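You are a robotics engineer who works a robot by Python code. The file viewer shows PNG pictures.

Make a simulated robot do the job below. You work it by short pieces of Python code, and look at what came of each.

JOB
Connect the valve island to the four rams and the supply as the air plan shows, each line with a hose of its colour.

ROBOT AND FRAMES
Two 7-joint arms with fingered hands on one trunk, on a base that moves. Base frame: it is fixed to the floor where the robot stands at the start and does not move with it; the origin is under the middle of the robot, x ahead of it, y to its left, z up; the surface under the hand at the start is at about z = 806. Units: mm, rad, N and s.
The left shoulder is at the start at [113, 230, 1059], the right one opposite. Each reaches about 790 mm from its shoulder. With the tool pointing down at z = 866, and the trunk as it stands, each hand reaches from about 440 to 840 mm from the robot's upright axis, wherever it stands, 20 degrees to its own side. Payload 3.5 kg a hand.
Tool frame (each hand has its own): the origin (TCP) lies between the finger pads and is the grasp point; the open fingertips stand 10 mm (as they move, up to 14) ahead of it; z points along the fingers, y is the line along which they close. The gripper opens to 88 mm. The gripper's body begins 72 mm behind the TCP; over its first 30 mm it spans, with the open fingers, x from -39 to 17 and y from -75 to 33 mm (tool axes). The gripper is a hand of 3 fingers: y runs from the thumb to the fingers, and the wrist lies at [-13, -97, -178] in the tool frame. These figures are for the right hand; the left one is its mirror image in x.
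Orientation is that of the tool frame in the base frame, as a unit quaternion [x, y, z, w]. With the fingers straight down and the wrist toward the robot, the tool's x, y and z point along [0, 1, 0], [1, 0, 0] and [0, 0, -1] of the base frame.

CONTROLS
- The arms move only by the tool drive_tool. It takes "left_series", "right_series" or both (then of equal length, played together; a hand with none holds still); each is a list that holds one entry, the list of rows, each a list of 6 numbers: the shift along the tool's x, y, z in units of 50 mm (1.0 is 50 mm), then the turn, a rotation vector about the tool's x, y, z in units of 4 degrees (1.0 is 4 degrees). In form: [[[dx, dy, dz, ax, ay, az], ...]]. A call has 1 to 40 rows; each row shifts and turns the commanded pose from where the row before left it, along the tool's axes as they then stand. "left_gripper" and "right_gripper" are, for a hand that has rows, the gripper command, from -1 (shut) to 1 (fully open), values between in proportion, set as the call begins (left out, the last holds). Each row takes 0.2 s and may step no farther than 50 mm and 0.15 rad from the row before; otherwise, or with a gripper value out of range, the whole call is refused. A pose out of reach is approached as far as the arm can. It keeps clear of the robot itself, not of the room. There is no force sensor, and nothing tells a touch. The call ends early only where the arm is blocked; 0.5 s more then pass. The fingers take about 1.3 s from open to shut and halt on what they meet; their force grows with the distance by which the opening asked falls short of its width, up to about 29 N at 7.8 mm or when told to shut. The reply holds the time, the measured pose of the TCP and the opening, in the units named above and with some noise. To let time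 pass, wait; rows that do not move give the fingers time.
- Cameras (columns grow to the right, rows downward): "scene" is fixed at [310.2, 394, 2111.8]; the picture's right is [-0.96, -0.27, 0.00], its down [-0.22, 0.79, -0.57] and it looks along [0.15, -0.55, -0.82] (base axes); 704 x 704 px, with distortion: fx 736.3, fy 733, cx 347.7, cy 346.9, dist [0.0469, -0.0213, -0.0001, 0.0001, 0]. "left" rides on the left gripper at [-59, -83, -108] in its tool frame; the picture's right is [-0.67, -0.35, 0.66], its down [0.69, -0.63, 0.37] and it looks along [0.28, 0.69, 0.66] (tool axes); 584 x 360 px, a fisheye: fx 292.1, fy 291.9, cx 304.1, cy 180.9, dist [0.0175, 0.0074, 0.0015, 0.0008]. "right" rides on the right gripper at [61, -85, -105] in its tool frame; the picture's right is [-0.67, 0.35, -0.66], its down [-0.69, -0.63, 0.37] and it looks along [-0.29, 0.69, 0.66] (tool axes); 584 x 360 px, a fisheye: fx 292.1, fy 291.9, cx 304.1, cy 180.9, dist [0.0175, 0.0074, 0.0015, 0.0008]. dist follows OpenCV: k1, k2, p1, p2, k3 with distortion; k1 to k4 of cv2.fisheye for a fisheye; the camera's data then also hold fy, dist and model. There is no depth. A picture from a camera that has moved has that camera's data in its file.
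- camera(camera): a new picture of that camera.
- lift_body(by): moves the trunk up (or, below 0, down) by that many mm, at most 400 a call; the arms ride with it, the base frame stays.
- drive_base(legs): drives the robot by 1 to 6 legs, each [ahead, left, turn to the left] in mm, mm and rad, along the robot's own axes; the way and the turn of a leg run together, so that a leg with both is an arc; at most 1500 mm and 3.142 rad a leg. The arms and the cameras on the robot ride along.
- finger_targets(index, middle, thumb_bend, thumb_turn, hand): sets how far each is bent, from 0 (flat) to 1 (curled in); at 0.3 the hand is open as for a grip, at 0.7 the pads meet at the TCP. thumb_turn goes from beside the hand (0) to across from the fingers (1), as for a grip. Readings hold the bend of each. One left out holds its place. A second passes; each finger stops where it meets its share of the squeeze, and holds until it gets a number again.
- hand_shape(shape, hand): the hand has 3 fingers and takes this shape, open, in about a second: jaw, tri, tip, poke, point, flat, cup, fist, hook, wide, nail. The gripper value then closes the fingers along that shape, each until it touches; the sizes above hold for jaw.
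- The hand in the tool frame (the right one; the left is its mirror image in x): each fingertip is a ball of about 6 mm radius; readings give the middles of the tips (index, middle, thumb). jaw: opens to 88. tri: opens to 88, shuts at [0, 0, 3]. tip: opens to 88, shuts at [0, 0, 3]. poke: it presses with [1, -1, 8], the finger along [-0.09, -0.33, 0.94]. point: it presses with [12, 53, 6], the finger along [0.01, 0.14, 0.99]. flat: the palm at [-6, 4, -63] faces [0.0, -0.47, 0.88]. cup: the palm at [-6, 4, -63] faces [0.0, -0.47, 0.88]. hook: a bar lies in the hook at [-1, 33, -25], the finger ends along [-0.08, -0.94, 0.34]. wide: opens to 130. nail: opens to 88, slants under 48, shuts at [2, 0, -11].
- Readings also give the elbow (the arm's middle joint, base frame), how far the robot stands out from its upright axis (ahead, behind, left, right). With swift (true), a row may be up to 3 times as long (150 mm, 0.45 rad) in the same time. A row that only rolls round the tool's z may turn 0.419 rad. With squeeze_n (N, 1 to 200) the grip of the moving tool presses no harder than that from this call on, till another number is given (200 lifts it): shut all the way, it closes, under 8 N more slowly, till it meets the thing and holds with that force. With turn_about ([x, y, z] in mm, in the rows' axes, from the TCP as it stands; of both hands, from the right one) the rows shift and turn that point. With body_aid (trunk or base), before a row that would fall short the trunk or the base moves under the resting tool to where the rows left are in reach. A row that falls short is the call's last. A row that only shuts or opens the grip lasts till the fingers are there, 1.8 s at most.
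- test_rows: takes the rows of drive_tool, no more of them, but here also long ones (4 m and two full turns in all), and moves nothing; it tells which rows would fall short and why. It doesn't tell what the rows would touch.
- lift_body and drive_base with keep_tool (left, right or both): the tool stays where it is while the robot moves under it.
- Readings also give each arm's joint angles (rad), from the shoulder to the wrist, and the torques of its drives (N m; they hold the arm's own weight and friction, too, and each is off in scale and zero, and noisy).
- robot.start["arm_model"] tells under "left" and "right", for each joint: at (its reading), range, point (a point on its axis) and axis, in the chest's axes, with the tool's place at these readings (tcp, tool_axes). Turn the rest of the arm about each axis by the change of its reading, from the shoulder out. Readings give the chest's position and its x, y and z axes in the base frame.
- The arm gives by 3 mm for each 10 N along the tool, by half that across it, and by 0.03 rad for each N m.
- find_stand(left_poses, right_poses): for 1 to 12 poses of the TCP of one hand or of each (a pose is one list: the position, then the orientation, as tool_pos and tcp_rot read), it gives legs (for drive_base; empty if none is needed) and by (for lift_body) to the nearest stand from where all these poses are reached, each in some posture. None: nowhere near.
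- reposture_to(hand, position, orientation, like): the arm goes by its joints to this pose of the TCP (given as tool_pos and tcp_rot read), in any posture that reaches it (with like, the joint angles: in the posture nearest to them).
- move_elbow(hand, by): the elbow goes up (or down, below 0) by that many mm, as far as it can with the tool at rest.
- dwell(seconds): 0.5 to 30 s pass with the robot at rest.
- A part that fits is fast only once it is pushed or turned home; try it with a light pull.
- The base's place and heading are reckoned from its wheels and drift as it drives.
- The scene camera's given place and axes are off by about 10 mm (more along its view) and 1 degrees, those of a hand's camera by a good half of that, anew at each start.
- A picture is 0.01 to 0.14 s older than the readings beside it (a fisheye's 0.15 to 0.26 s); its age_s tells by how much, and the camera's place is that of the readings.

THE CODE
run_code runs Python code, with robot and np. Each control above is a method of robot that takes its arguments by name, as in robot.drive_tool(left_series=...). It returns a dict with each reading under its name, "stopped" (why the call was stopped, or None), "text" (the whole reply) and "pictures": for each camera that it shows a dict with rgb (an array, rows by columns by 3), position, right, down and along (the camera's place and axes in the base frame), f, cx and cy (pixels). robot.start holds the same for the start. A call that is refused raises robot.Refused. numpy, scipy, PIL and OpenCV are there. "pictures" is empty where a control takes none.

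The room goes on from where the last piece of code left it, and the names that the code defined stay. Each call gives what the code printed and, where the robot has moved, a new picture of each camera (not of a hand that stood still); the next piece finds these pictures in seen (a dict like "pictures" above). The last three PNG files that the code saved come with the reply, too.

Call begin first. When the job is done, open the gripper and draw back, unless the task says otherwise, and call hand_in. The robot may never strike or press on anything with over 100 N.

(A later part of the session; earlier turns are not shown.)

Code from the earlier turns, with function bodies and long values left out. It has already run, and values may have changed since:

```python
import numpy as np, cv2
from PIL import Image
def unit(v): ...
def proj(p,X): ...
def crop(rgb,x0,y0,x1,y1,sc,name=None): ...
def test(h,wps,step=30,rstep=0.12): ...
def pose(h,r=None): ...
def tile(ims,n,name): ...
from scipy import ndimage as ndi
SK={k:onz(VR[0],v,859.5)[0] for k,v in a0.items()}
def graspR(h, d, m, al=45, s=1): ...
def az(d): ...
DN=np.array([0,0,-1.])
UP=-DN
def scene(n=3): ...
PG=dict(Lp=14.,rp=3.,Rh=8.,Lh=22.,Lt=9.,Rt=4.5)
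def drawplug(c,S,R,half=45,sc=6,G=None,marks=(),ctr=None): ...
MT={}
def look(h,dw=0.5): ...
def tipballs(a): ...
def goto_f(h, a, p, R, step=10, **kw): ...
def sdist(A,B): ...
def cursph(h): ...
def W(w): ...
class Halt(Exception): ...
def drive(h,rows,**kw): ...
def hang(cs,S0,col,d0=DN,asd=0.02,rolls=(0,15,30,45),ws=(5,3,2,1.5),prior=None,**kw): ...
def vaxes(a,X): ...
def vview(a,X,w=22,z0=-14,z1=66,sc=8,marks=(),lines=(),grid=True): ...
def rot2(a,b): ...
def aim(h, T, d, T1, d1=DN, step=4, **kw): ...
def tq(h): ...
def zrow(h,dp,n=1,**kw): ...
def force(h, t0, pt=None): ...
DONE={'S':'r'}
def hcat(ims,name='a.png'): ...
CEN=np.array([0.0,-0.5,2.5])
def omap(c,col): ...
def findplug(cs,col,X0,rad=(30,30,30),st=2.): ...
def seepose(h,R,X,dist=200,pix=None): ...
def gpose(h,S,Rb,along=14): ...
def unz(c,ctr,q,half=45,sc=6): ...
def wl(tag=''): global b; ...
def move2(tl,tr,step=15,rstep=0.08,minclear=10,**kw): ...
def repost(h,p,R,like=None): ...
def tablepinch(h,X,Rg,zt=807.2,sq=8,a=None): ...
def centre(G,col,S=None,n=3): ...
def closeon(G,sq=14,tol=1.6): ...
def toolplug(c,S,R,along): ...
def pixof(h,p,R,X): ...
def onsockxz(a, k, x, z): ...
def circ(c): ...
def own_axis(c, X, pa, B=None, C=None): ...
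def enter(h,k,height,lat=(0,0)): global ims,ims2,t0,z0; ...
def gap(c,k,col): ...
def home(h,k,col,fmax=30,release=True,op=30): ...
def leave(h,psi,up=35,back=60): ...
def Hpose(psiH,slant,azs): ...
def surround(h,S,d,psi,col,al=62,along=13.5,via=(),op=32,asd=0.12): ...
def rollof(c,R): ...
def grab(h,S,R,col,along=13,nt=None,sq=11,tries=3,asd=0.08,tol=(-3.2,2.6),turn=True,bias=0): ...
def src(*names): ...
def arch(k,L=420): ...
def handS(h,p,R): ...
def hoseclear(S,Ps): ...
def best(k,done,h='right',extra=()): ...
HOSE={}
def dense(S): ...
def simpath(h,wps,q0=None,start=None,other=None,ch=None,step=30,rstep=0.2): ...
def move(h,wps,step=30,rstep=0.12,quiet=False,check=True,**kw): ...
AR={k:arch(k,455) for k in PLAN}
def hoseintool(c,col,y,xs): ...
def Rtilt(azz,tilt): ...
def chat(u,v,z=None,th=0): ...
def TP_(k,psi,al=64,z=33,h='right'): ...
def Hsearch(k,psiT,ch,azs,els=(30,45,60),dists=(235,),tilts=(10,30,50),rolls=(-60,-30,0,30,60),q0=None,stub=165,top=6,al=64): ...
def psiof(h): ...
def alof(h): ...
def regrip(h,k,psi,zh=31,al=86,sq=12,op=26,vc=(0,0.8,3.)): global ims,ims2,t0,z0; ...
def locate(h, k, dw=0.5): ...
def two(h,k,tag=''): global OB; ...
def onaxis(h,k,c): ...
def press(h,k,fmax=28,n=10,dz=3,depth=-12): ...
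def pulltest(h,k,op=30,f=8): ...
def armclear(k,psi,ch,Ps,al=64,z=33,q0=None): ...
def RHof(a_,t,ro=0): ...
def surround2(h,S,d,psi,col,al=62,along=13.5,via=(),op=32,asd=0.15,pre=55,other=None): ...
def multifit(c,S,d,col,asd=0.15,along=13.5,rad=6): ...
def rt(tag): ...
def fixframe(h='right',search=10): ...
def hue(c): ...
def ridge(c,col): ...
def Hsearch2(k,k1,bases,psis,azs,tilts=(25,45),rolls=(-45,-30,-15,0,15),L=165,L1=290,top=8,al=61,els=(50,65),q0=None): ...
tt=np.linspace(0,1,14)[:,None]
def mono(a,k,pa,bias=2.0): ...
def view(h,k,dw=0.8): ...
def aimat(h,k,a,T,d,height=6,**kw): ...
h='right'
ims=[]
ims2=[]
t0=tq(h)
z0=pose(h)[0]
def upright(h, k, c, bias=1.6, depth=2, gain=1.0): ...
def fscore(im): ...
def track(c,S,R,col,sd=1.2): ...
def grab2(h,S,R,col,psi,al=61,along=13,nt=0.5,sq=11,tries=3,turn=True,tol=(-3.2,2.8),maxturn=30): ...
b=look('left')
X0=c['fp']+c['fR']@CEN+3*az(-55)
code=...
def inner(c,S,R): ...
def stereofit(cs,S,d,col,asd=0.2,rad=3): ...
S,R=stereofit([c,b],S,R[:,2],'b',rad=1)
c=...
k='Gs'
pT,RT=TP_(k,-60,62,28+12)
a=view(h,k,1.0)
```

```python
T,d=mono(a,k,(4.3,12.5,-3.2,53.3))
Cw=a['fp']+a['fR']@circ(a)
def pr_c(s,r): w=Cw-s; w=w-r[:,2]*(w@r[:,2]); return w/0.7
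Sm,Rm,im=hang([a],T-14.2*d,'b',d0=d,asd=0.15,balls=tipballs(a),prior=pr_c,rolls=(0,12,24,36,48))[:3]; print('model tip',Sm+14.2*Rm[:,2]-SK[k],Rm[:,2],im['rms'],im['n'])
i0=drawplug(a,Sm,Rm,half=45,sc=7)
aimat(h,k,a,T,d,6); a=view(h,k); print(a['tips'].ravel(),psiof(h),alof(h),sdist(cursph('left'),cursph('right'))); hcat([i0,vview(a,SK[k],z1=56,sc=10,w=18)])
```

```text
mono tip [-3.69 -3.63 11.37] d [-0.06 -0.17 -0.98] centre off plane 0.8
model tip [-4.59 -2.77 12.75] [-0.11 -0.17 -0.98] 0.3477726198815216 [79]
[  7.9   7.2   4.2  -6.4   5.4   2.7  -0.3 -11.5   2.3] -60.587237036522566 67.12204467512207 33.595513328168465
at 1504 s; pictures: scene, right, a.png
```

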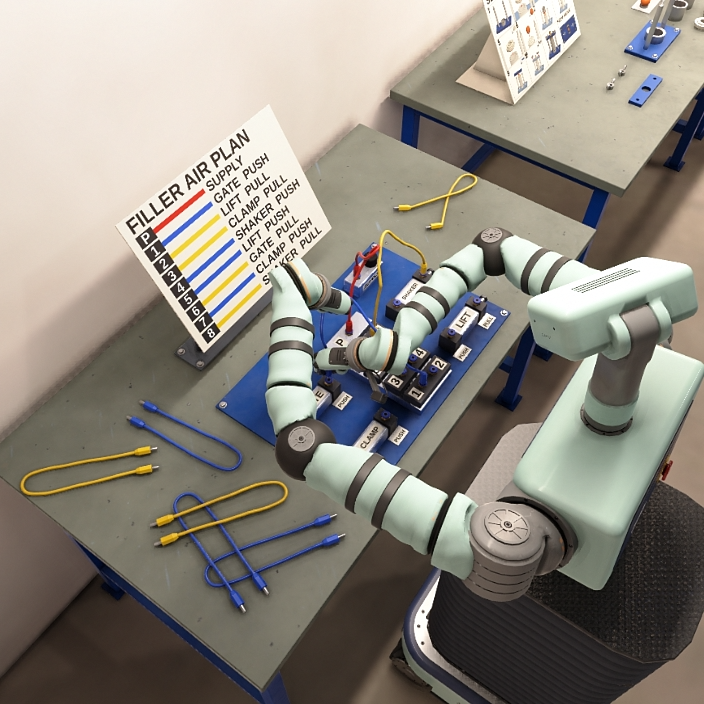

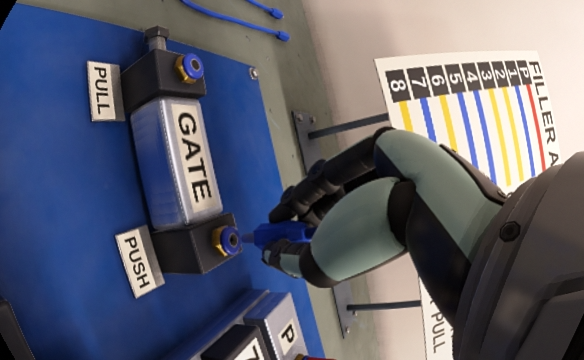

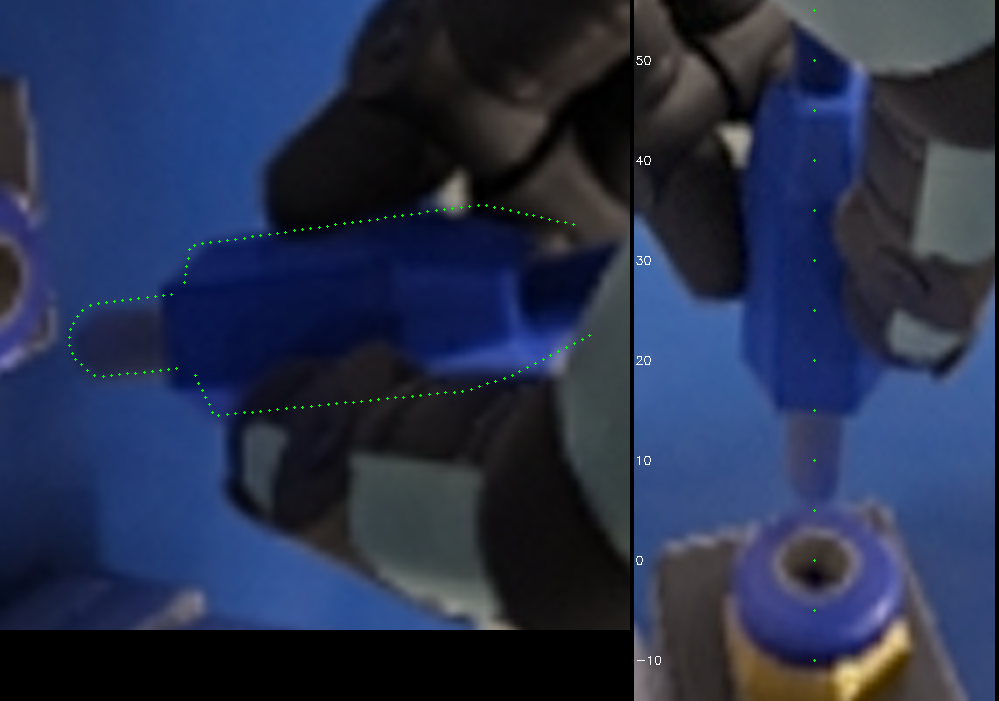

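```python
code='''
def feel(h,k,steps=((5.5,2.5),(3,3.5),(3,5),(3,7)),lat=(0,0,0),reset=True):
    global t0,z0,ims,ims2
    if reset: ims=[]; ims2=[]; t0=tq(h); z0=pose(h)[0]
    L=[]
    for i,(dz,fm) in enumerate(steps):
        zrow(h,np.array([0,0,-dz])+(np.asarray(lat) if i==0 else 0),max(2,int(dz/2))); c=locate(h,k); F=force(h,t0)
        print('dp',pose(h)[0]-z0,'F',F.round(1),c['tips'][:,1]); L.append(vview(c,SK[k],z1=50,z0=-12,w=12,sc=10))
        if F[2]>fm: break
    hcat(L); return c,F
'''
open('lib51.py','w').write(code); exec(code)
c,F=feel(h,k)
```

```text
dp [-0.06 -0.13 -5.3 ] F [ 0.3 -0.1  1.1] [  7.2   5.7 -11.5]
dp [ 0.18  1.24 -5.5 ] F [-1.1 -0.6  6.8] [  7.2   5.2 -11.5]
at 1511 s; pictures: scene, right, a.png
```

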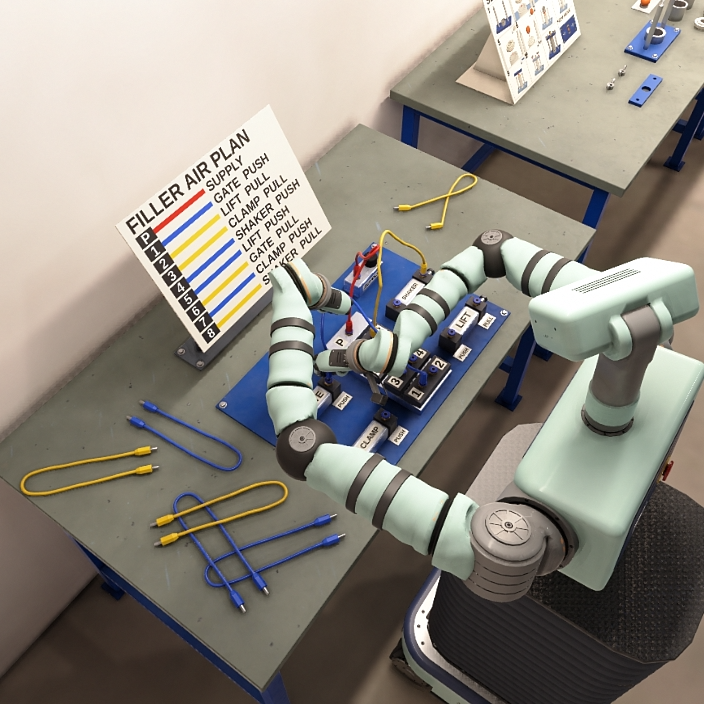

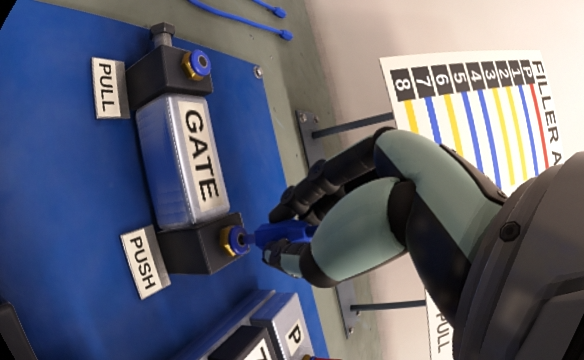

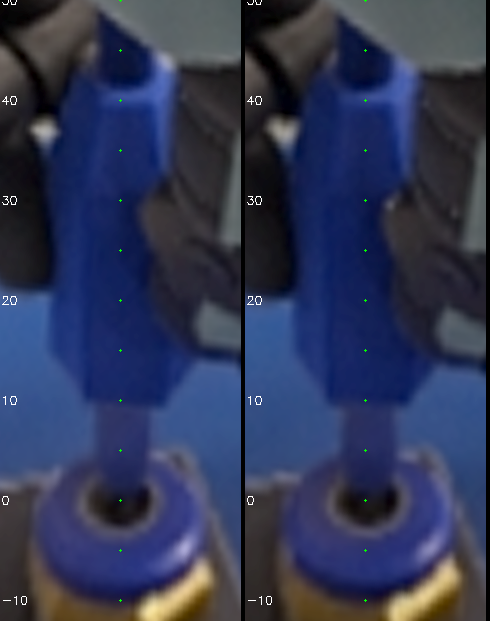

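```python
e,v=vaxes(c,SK[k]); zrow(h,[0,0,5],2); zrow(h,-2.0*v-0.5*e,1); c=locate(h,k); print(pose(h)[0]-z0,force(h,t0))
c,F=feel(h,k,steps=((3.5,2.5),(3,4),(3,5),(3,7)),reset=False)
```

```text
[-0.16  1.01 -3.2 ] [ 0.13 -0.25  0.57]
dp [-2.22  1.95 -6.3 ] F [ 0.1 -0.1  2.6] [  7.6   5.2 -11.5]
at 1515 s; pictures: scene, a.png
```

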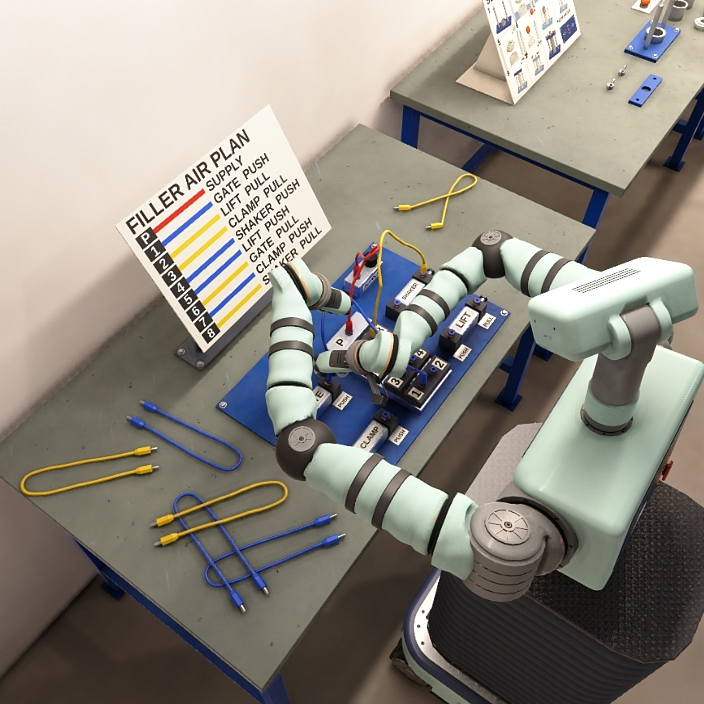

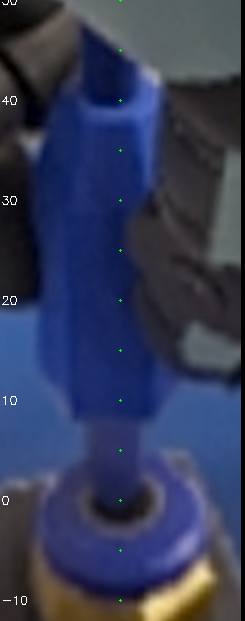

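```python
zrow(h,1.2*e+[0,0,1],1)
c,F=feel(h,k,steps=((3,4),(3,5),(3,7),(2.5,8)),reset=False)
```

```text
dp [-1.63 -0.5  -7.1 ] F [-0.3  0.1  6.3] [  7.6   5.2 -11.8]
at 1517 s; pictures: scene, a.png
```

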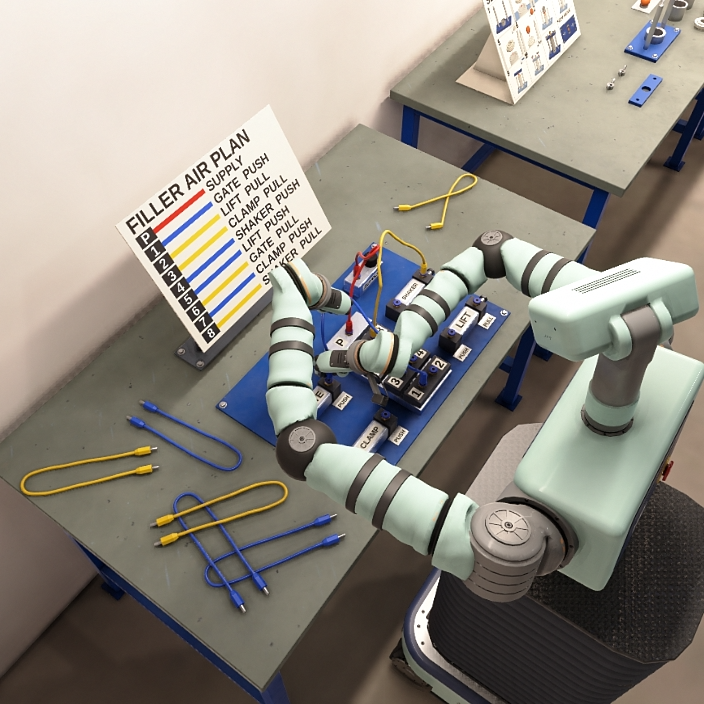

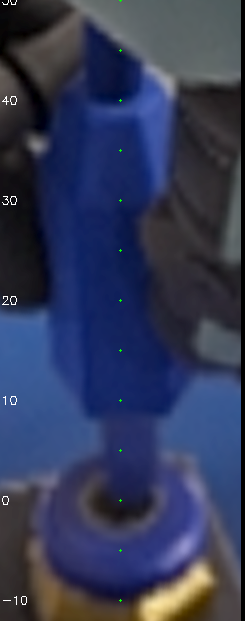

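```python
code='''
def servo(h,k,goal,tol=0.35,n=6):
    for i in range(n):
        c=view(h,k,0.5); e=goal-c['fp']
        if np.linalg.norm(e[:2])<tol and abs(e[2])<1.2: break
        zrow(h,e*[0.7,0.7,0.8],1)
    print('servo',i,-e); return c
'''
open('lib52.py','w').write(code); exec(code)
c=view(h,k); ref=c['fp'].copy(); zrow(h,[0,0,5],2)
goal=ref-1.4*v-0.7*e+[0,0,2.0]; c=servo(h,k,goal); i0=vview(c,SK[k],z1=50,z0=-12,w=12,sc=10)
c,F=feel(h,k,steps=((3.5,3.5),(3,5),(3,7),(2.5,8)),reset=False); print(view(h,k)['fp']-goal)
```

```text
servo 5 [ 0.07  2.02 -0.88]
dp [-2.7   1.24 -7.6 ] F [1.2 0.2 0.7] [  7.    4.1 -12.1]
dp [-2.33  1.7  -7.9 ] F [ 0.7 -0.   4.1] [  7.    4.1 -12.1]
dp [ -3.26   1.89 -10.6 ] F [0. 0. 8.] [  7.    4.1 -12.4]
[ 0.32  1.25 -5.66]
at 1534 s; pictures: scene, right, a.png
```

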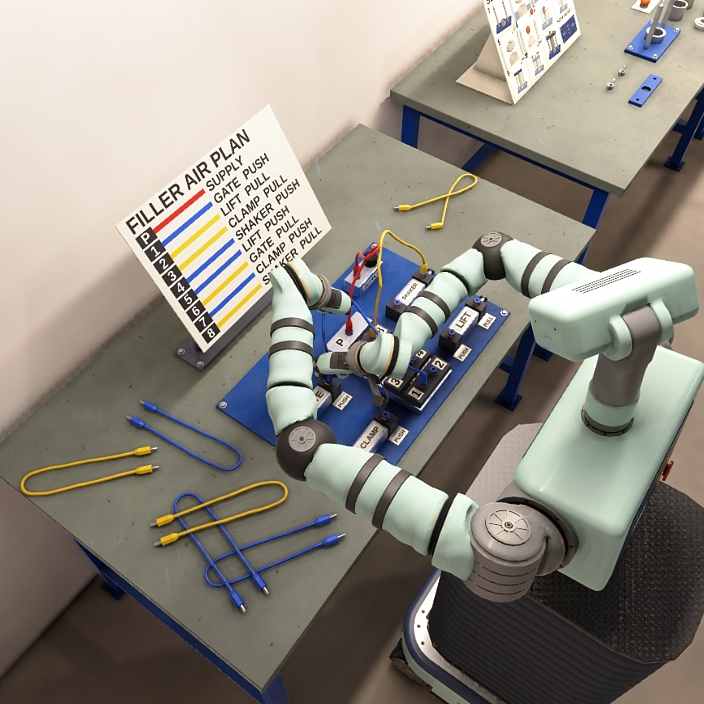

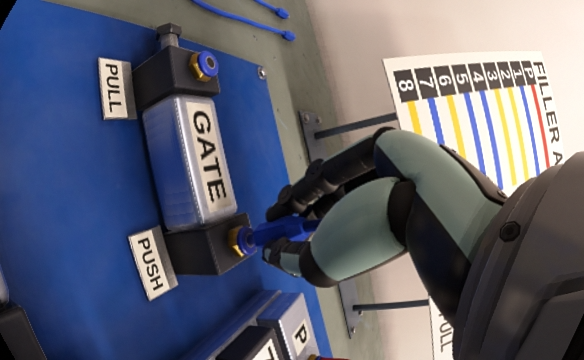

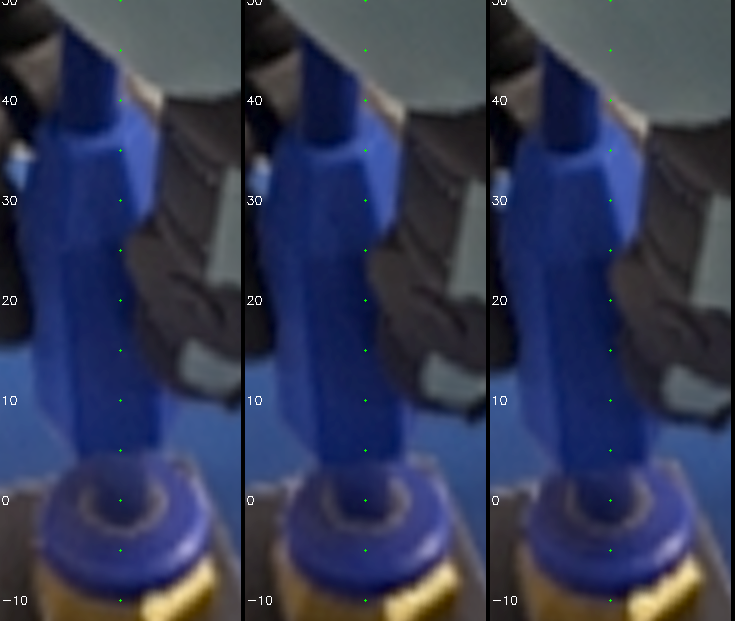

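```python
off=c['fp']-pose(h)[0]; T=SK[k]-[0,0,4]-off; aim(h,T,unit(DN+0.085*e),T,step=3)
drive(h,[[0]*6],grip=-1,squeeze_n=13); c,F=two(h,k,'upright'); z1_=pose(h)[0][2]-z0[2]
c,F=press(h,k,fmax=25,n=7,depth=z1_-9); tile(ims,len(ims),'a.png')
```

```text
upright dp [ -2.54  -0.62 -10.8 ] F [ 0.7 -0.3  6.4] [ 13.1   5.8   2.9  -6.8  -1.5   0.8   0.5 -11.3   1.8]
press ['-12.5/11N(1,0)', '-12.7/15N(0,0)', '-15.2/17N(0,-1)', '-16.4/18N(-0,-2)', '-21.9/14N(0,-0)']
pressed dp [ -4.35  -0.65 -21.9 ] F [-0.2 -0.3 14. ] [ 8.3  8.5  5.2 -8.3 -0.9  0.8 -2.5 -7.6  0.8]
at 1542 s; pictures: scene, right, a.png
```

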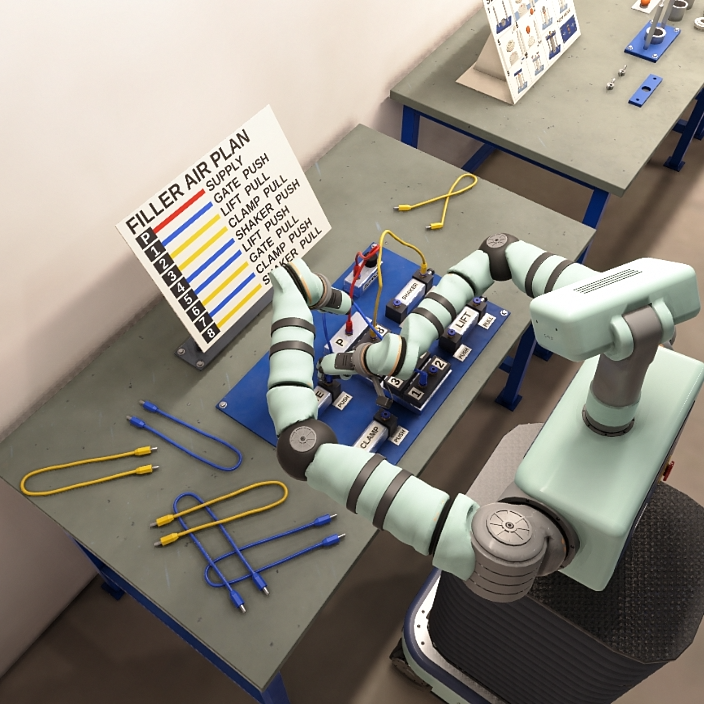

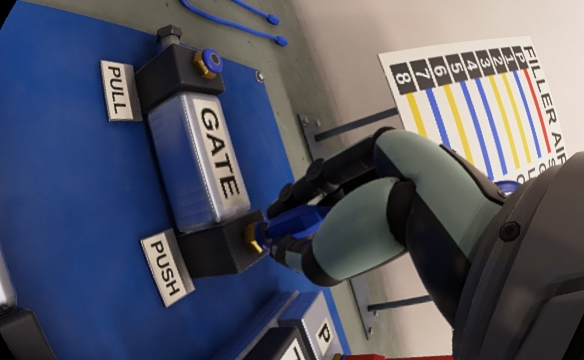

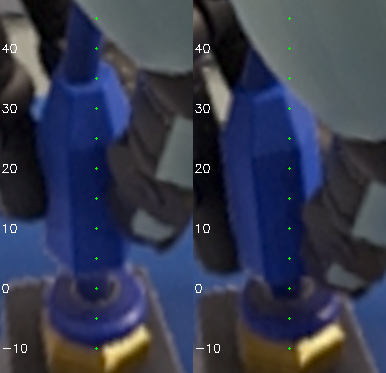

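```python
zrow(h,[0,0,7],2); drive(h,[[0]*6]*2,grip=W(28),squeeze_n=200); zrow(h,[0,0,8],2)
for psi in (-60,-45,-30):
    for al in (86,78):
        Rv=graspR(h,DN,az(psi),al,1); print(psi,al,simpath(h,[(SK[k]+[0,0,25]-Rv@[0,0.8,3],Rv)]))
c=locate(h,k); hcat([vview(c,SK[k],z1=50,z0=-12,w=16,sc=10)])
```

```text
-60 86 {'err': 0.0, 'margin': 0.75, 'env': 35.12, 'other': -4.81, 'hose': 66.53, 'q': array([ 1.36,  0.67, -1.3 ,  1.69,  1.16, -1.27,  1.28])}
-60 78 {'err': 0.0, 'margin': 0.75, 'env': 34.9, 'other': 10.6, 'hose': 75.51, 'q': array([ 1.38,  0.62, -1.32,  1.7 ,  1.11, -1.42,  1.34])}
-45 86 {'err': 0.0, 'margin': 0.73, 'env': 34.73, 'other': -17.01, 'hose': 54.14, 'q': array([ 1.4 ,  0.72, -1.35,  1.66,  1.26, -1.02,  0.88])}
-45 78 {'err': 0.0, 'margin': 0.74, 'env': 34.6, 'other': -2.51, 'hose': 68.11, 'q': array([ 1.42,  0.69, -1.38,  1.7 ,  1.14, -1.14,  1.  ])}
-30 86 {'err': 0.0, 'margin': 0.72, 'env': 34.45, 'other': -26.46, 'hose': 39.65, 'q': array([ 1.45,  0.74, -1.41,  1.59,  1.5 , -0.83,  0.4 ])}
-30 78 {'err': 0.0, 'margin': 0.72, 'env': 34.54, 'other': -14.53, 'hose': 55.65, 'q': array([ 1.46,  0.74, -1.45,  1.67,  1.27, -0.88,  0.59])}
at 1546 s; pictures: scene, right, a.png
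```

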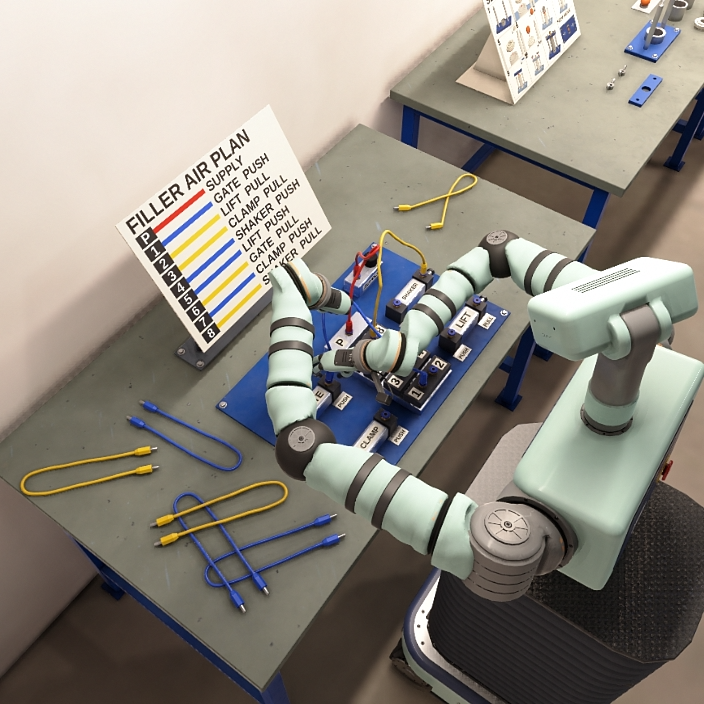

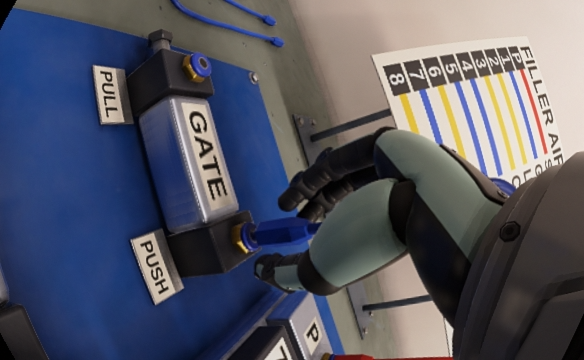

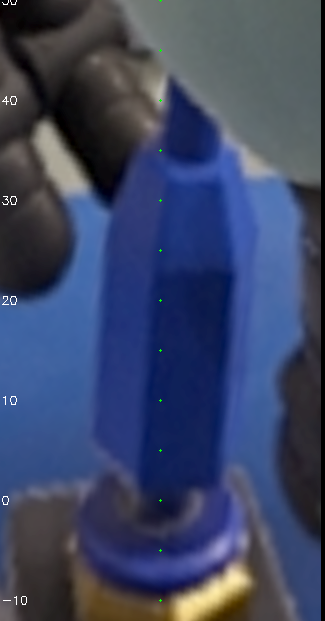

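```python
code='''
def regrip2(h,k,psi,col,al=84,along=26,nt=1.0,sq=12,gap0=5.5,turn=False):
    global t0,z0,ims,ims2
    Rv=graspR(h,DN,az(psi),al,1); c=locate(h,k); v=vaxes(c,SK[k])[1]
    goto_f(h,c,SK[k]+[0,0,gap0+along]+2*v-Rv@CEN,Rv,step=4,rstep=0.06,quiet=True); c=locate(h,k,0.6)
    S,R=stereofit([c],SK[k]+[0,0,gap0]+1.5*v,DN,col,asd=0.06,rad=2); print('plug from socket',S-SK[k])
    for i in range(5):
        o,B=toolplug(c,S,R,along); e=o-[nt,0,0]; print(' n,y,along',o,'roll %.0f'%rollof(c,R))
        if np.linalg.norm(e)>9: hcat([drawplug(c,S,R,half=50,sc=5)]); raise Halt('poor fit')
        if (abs(e[0])<0.7 and abs(e[1])<1.5 and abs(e[2])<1.5) or i==4: break
        zrow(h,c['fR']@B@(e*[0.7 if abs(e[0])<2 else 1,1,1]),max(1,int(np.ceil(np.linalg.norm(e)/4)))); c=locate(h,k,0.6); S,R,im=track(c,S,R,col)
    Image.fromarray(drawplug(c,S,R,half=45,sc=5)).save('b.png')
    ims=[vview(c,SK[k],z1=48,w=16,sc=6)]; ims2=[]
    t0=tq(h); z0=pose(h)[0]; drive(h,[[0]*6],grip=-1,squeeze_n=sq); return two(h,k,'shut')
'''
open('lib53.py','w').write(code); exec(code)
move('left',[((724,64,1020),None)],step=5,quiet=True)
c,F=regrip2(h,k,-65,'b'); tile(ims,len(ims),'a.png')
```

```text
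fit [652.24 119.53 889.13] [-0.05  0.   -1.  ] rms 0.26 [101] roll 8 [(37, 0.0, 8), (34, 26.6, 22), (32, 29.2, 2), (28, 38.9, 47)]
plug from socket [-14.66   3.54  29.61]
 n,y,along [  9.69 -13.84 -23.62] roll 8
Traceback (most recent call last):
  File "code286", line 18, in <module>
    c,F=regrip2(h,k,-65,'b'); tile(ims,len(ims),'a.png')
        ~~~~~~~^^^^^^^^^^^^^
Halt: poor fit
at 1555 s; pictures: scene, right, left, a.png
```

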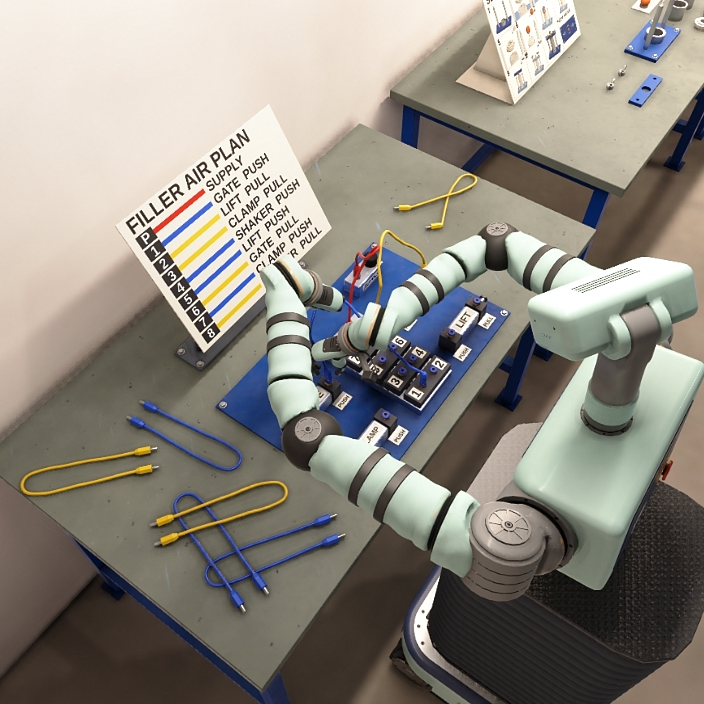

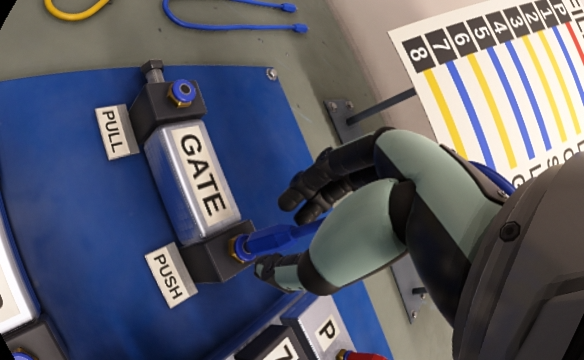

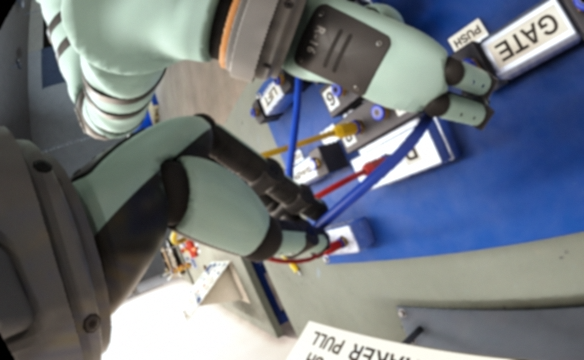

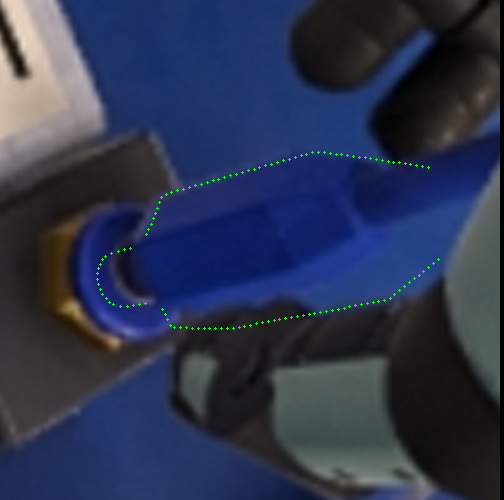

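```python
code='''
def regrip3(h,k,psi=None,al=84,zh=31,sq=11,vb=2.5,lat=0,tries=4):
    global t0,z0,ims,ims2
    c=view(h,k,0.5) if False else locate(h,k); Rv=c['fR'] if psi is None else graspR(h,DN,az(psi),al,1)
    cam=SK[k]+[0,0,zh]+Rv@MT[h][0]; v=unit((SK[k]-cam)*[1,1,0]); e=np.cross(v,UP); m=unit(-Rv[:,0]*[1,1,0])*(1 if h=='right' else -1)
    pg=SK[k]+[0,0,zh]+vb*v+lat*e-Rv@CEN; ims=[]; ims2=[]
    if psi is not None: goto_f(h,c,pg,Rv,step=4,rstep=0.06,quiet=True)
    for j in range(tries):
        for i in range(4):
            c=locate(h,k); er=pg-c['fp']
            if np.linalg.norm(er[:2])<0.7 and abs(er[2])<1.3: break
            zrow(h,er*0.8,1)
        ims.append(vview(c,SK[k],z1=48,w=16,sc=6)); t0=tq(h); z0=pose(h)[0]; drive(h,[[0]*6],grip=-1,squeeze_n=sq); c2,F=two(h,k,'shut'); t=c2['tips']; df=t[0,1]-t[1,1]
        if abs(df)<4.5 and t[0,1]+t[1,1]-2*t[2,1]>24: return c2,F
        pg=np.r_[c['fp'][:2],pg[2]]-m*np.clip(df/4,-2.5,2.5); drive(h,[[0]*6]*2,grip=W(26))
    tile(ims,len(ims),'a.png'); raise Halt('not balanced')
'''
open('lib54.py','w').write(code); exec(code)
c,F=regrip3(h,k,lat=1.5); tile(ims,len(ims),'a.png')
```

```text
shut dp [ 0.62 -2.54  0.5 ] F [ 0.3 -0.3  1.6] [ 8.1  7.7  4.4 -6.9  8.2  3.7  0.2 -9.6  3. ]
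at 1559 s; pictures: scene, right, a.png
```

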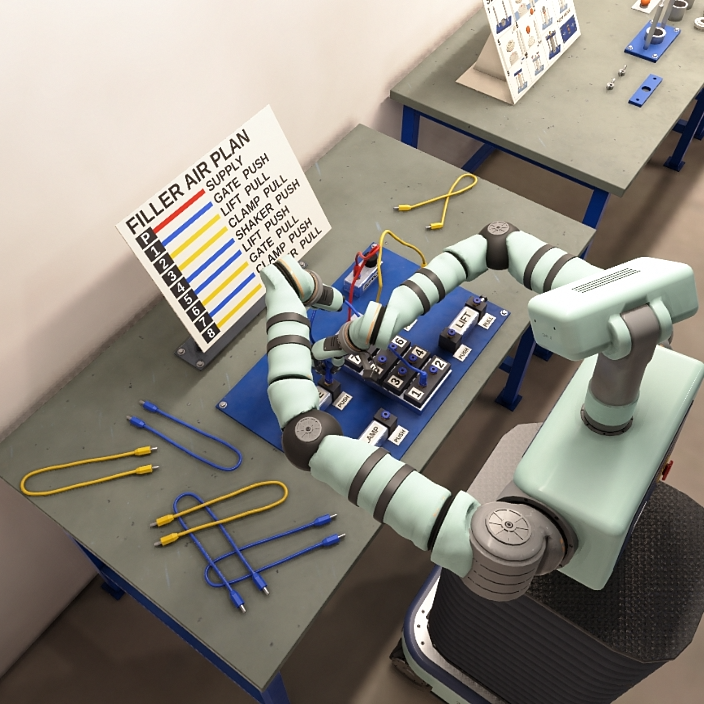

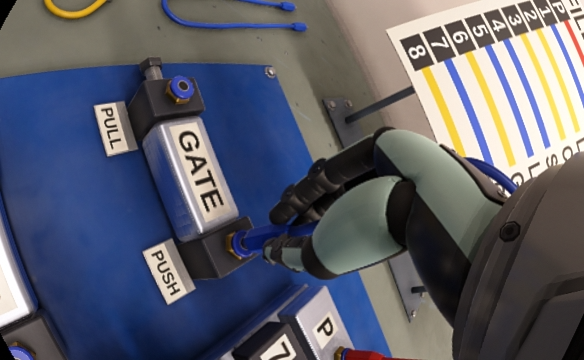

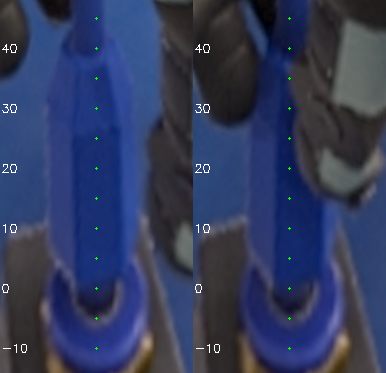

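```python
e,v=vaxes(c,SK[k]); zrow(h,-1.2*v,1)
c,F=press(h,k,fmax=26,n=9,depth=-11); i0=ims[-1]
c,F=pulltest(h,k); tile(ims,len(ims),'a.png')
```

```text
press ['-1.2/7N(1,-1)', '-3.4/10N(1,-1)', '-4.0/14N(-0,-1)', '-8.3/12N(0,-0)', '-8.8/18N(-0,-1)', '-9.5/22N(-1,0)', '-12.8/19N(-1,1)']
pressed dp [ -0.75   0.58 -12.8 ] F [-0.8  1.1 19. ] [  6.9   6.1   2.8  -7.4   7.8   2.4   0.9 -10.8   2.7]
pull ['-1.1N', '3.2/-6.8N']
pull dp [-0.41 -0.9  -8.3 ] F [ 1.   2.2 -6.8] [ 7.   6.7  3.4 -7.9  9.1  5.   1.3 -9.8  3.3]
open dp [  0.11  -1.45 -10.2 ] F [ 0.1 -0.6  0.7] [  6.9  21.2   3.   -6.9  20.7   2.9  -0.1 -21.9   3.7]
at 1574 s; pictures: scene, right, a.png
```

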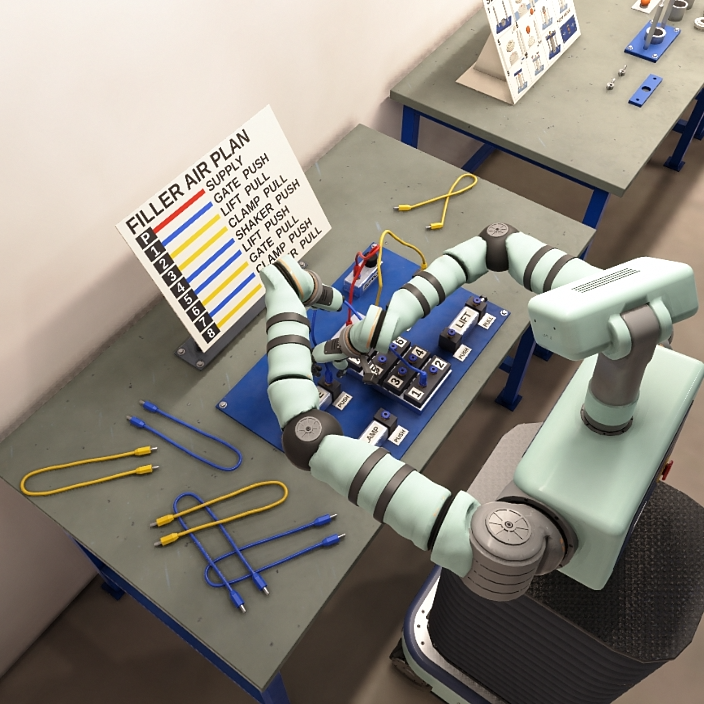

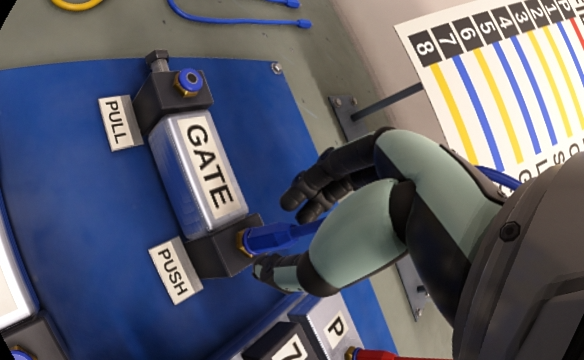

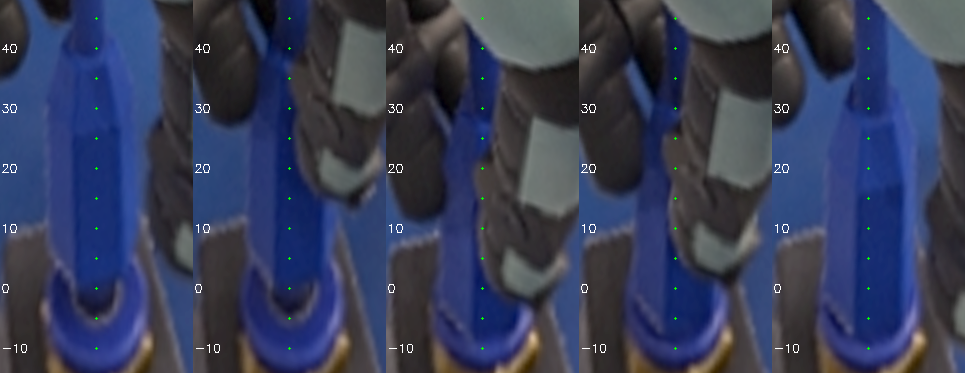

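```python
DONE['Gs']='b'
p=pose('left')[0]; t1=SK['1']+[0,0,30]; HOSE['w']=t1+(p-t1)*tt+4*tt*(1-tt)*np.array([0,-15,25.])
p,R_=pose('right'); Rb=graspR('right',DN,az(-60),64,1)
wps=[(p+[0,0,10],R_),(p-30*az(-65)+[0,0,20],None),(p-70*az(-55)+[0,0,40],Rb),((550,185,975),Rb),((535,100,1025),graspR('right',DN,az(-45),75,1)),((535,-40,1025),graspR('right',DN,az(-20),75,1)),((520,-110,1010),graspR('right',DN,az(0),62,1))]
print(simpath('right',wps)); move('right',wps,step=15,quiet=True); HOSE.pop('w')
a=look('right'); b=look('left'); hcat([a['rgb'],b['rgb']])
A=AR['1'][2:-2][::-1]; s_=np.r_[0,np.cumsum(np.linalg.norm(np.diff(A,axis=0),axis=1))]; i=np.argmin(abs(s_-165)); print(A[i],unit(A[i-1]-A[i+1]))
```

```text
{'err': 0.0, 'margin': 0.11, 'env': 41.98, 'other': 10.26, 'hose': 23.55, 'q': array([ 0.98,  1.85, -0.92,  2.38,  2.12, -0.63, -0.89])}
[ 633.07   94.05 1044.81] [ 0.52  0.33 -0.79]
at 1583 s; pictures: scene, right, a.png
```

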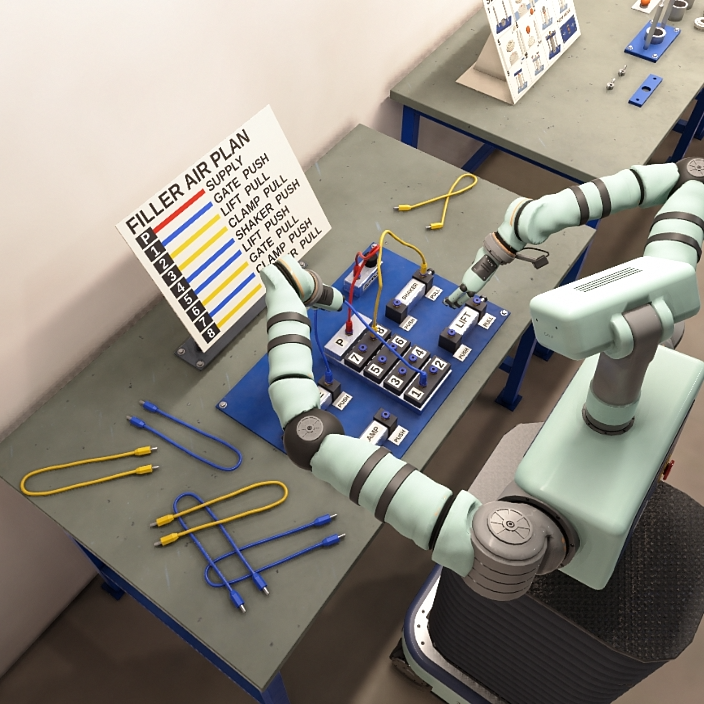

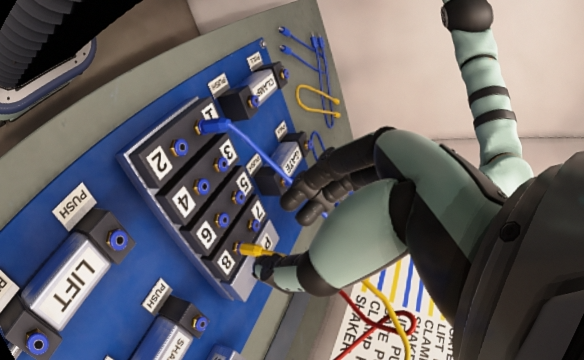

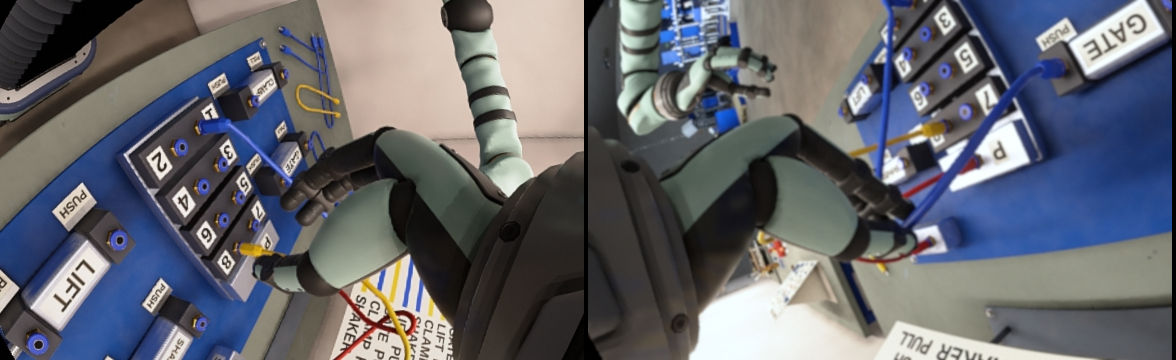

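```python
p,R_=pose('left'); dn=-R_[:,0]; dt=unit([0.48,0.40,-0.78]); R2_=rot2(dn,dt)@R_; print(R2_[:,2])
wps=[((680,85,1040),rot2(dn,unit(dn+dt))@R_),((626,102,1040),R2_)]; print(simpath('left',wps))
move('left',wps,step=6,rstep=0.04,quiet=True)
Rb=graspR('right',DN,az(10),45,1); move('right',[((500,-130,1040),Rb)],step=20,quiet=True)
a=look('right'); b=look('left'); s=scene(2); hcat([a['rgb'],b['rgb'],crop(s['rgb'],280,260,460,420,2.25)])
```

```text
[ 0.47 -0.87 -0.15]
{'err': 0.0, 'margin': 0.78, 'env': 150.85, 'other': 170.32, 'hose': 71.35, 'q': array([ 1.2 ,  0.81, -0.9 ,  1.74, -1.43,  1.04,  0.06])}
at 1591 s; pictures: scene, right, left, a.png
```

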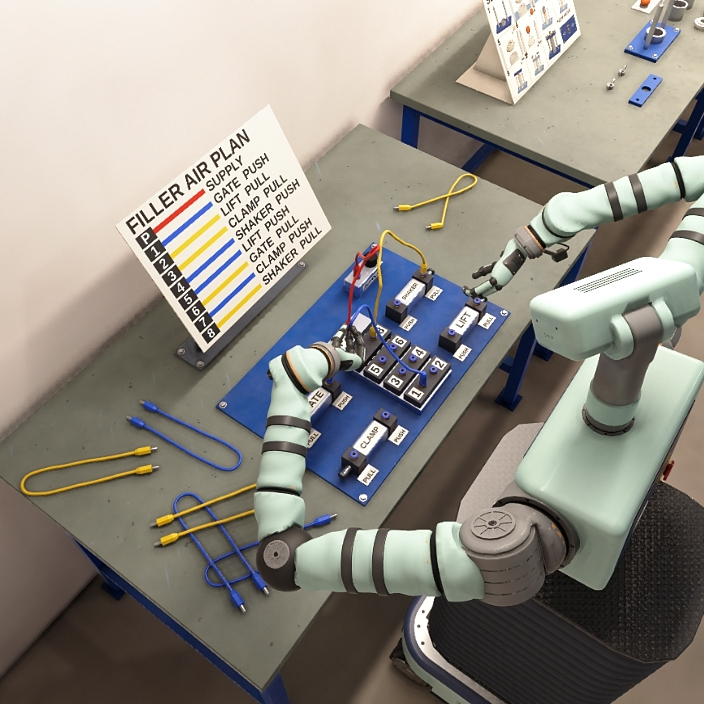

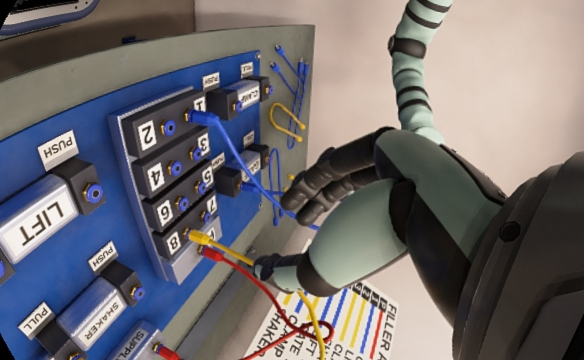

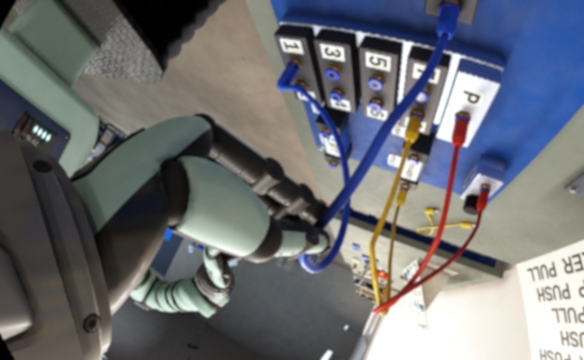

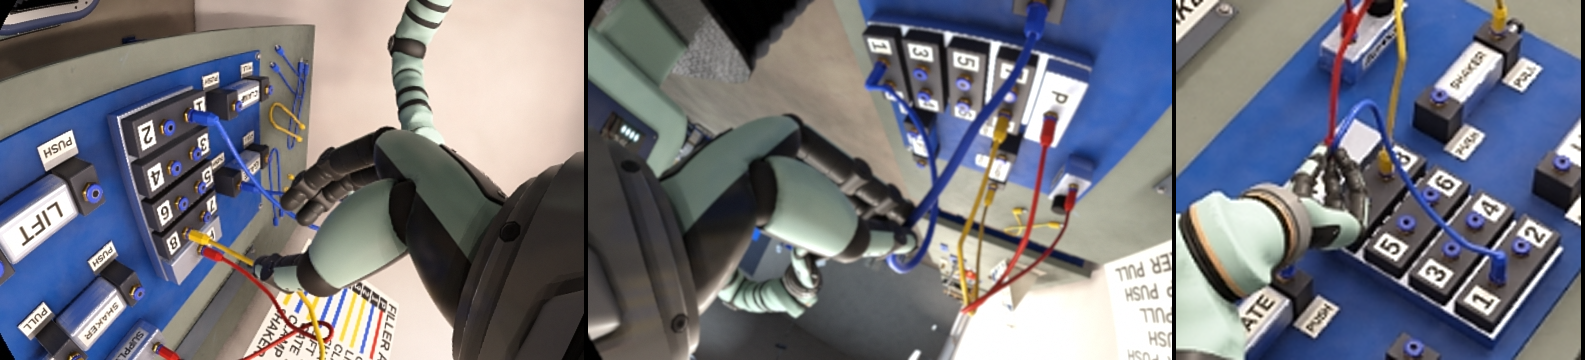

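```python
def Rfrom(dH,Z): return graspR('left',unit(dH),unit(Z),0,1)
wps=[((615,150,1020),Rfrom([0.72,0.3,-0.6],[0.35,-0.9,-0.2])),((610,200,975),Rfrom([0.9,0.15,-0.35],[0.2,-0.9,-0.35])),((612,228,915),Rfrom([0.98,0.0,0],[0.0,-0.8,-0.6]))]
print(simpath('left',wps),test('left',wps)[:200],[round(np.linalg.norm(np.array(w[0])-SK['Gs']-[0,0,30])) for w in wps])
```

```text
{'err': 0.0, 'margin': 0.73, 'env': 40.17, 'other': 232.57, 'hose': 160.37, 'q': array([ 1.4 ,  1.01, -1.34,  1.78, -1.87,  1.36, -0.94])} every row is in reach
left fingertips at the last pose, as now bent (base frame): [[556.0, -268.0, 910.0], [542.0, -264.0, 912.0], [546.0, -274.0, 922.0]] [144, 133, 127]
at 1591 s; pictures: scene
```

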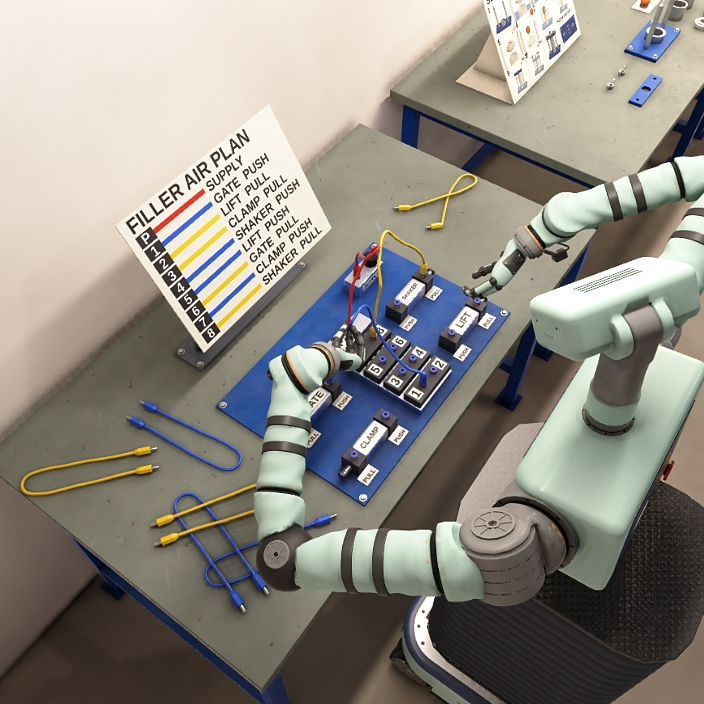

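```python
wps[1]=((612,210,980),wps[1][1]); wps[2]=((612,245,912),wps[2][1])
move('left',wps,step=6,rstep=0.04,quiet=True)
a=look('right'); b=look('left'); s=scene(2); print(b['tips'].ravel()); hcat([a['rgb'],b['rgb'],crop(s['rgb'],270,320,450,490,2.1)])
```

```text
[ -8.3   3.9   4.5   7.6   2.1   2.7   0.4 -10.5   4. ]
at 1599 s; pictures: scene, left, a.png
```

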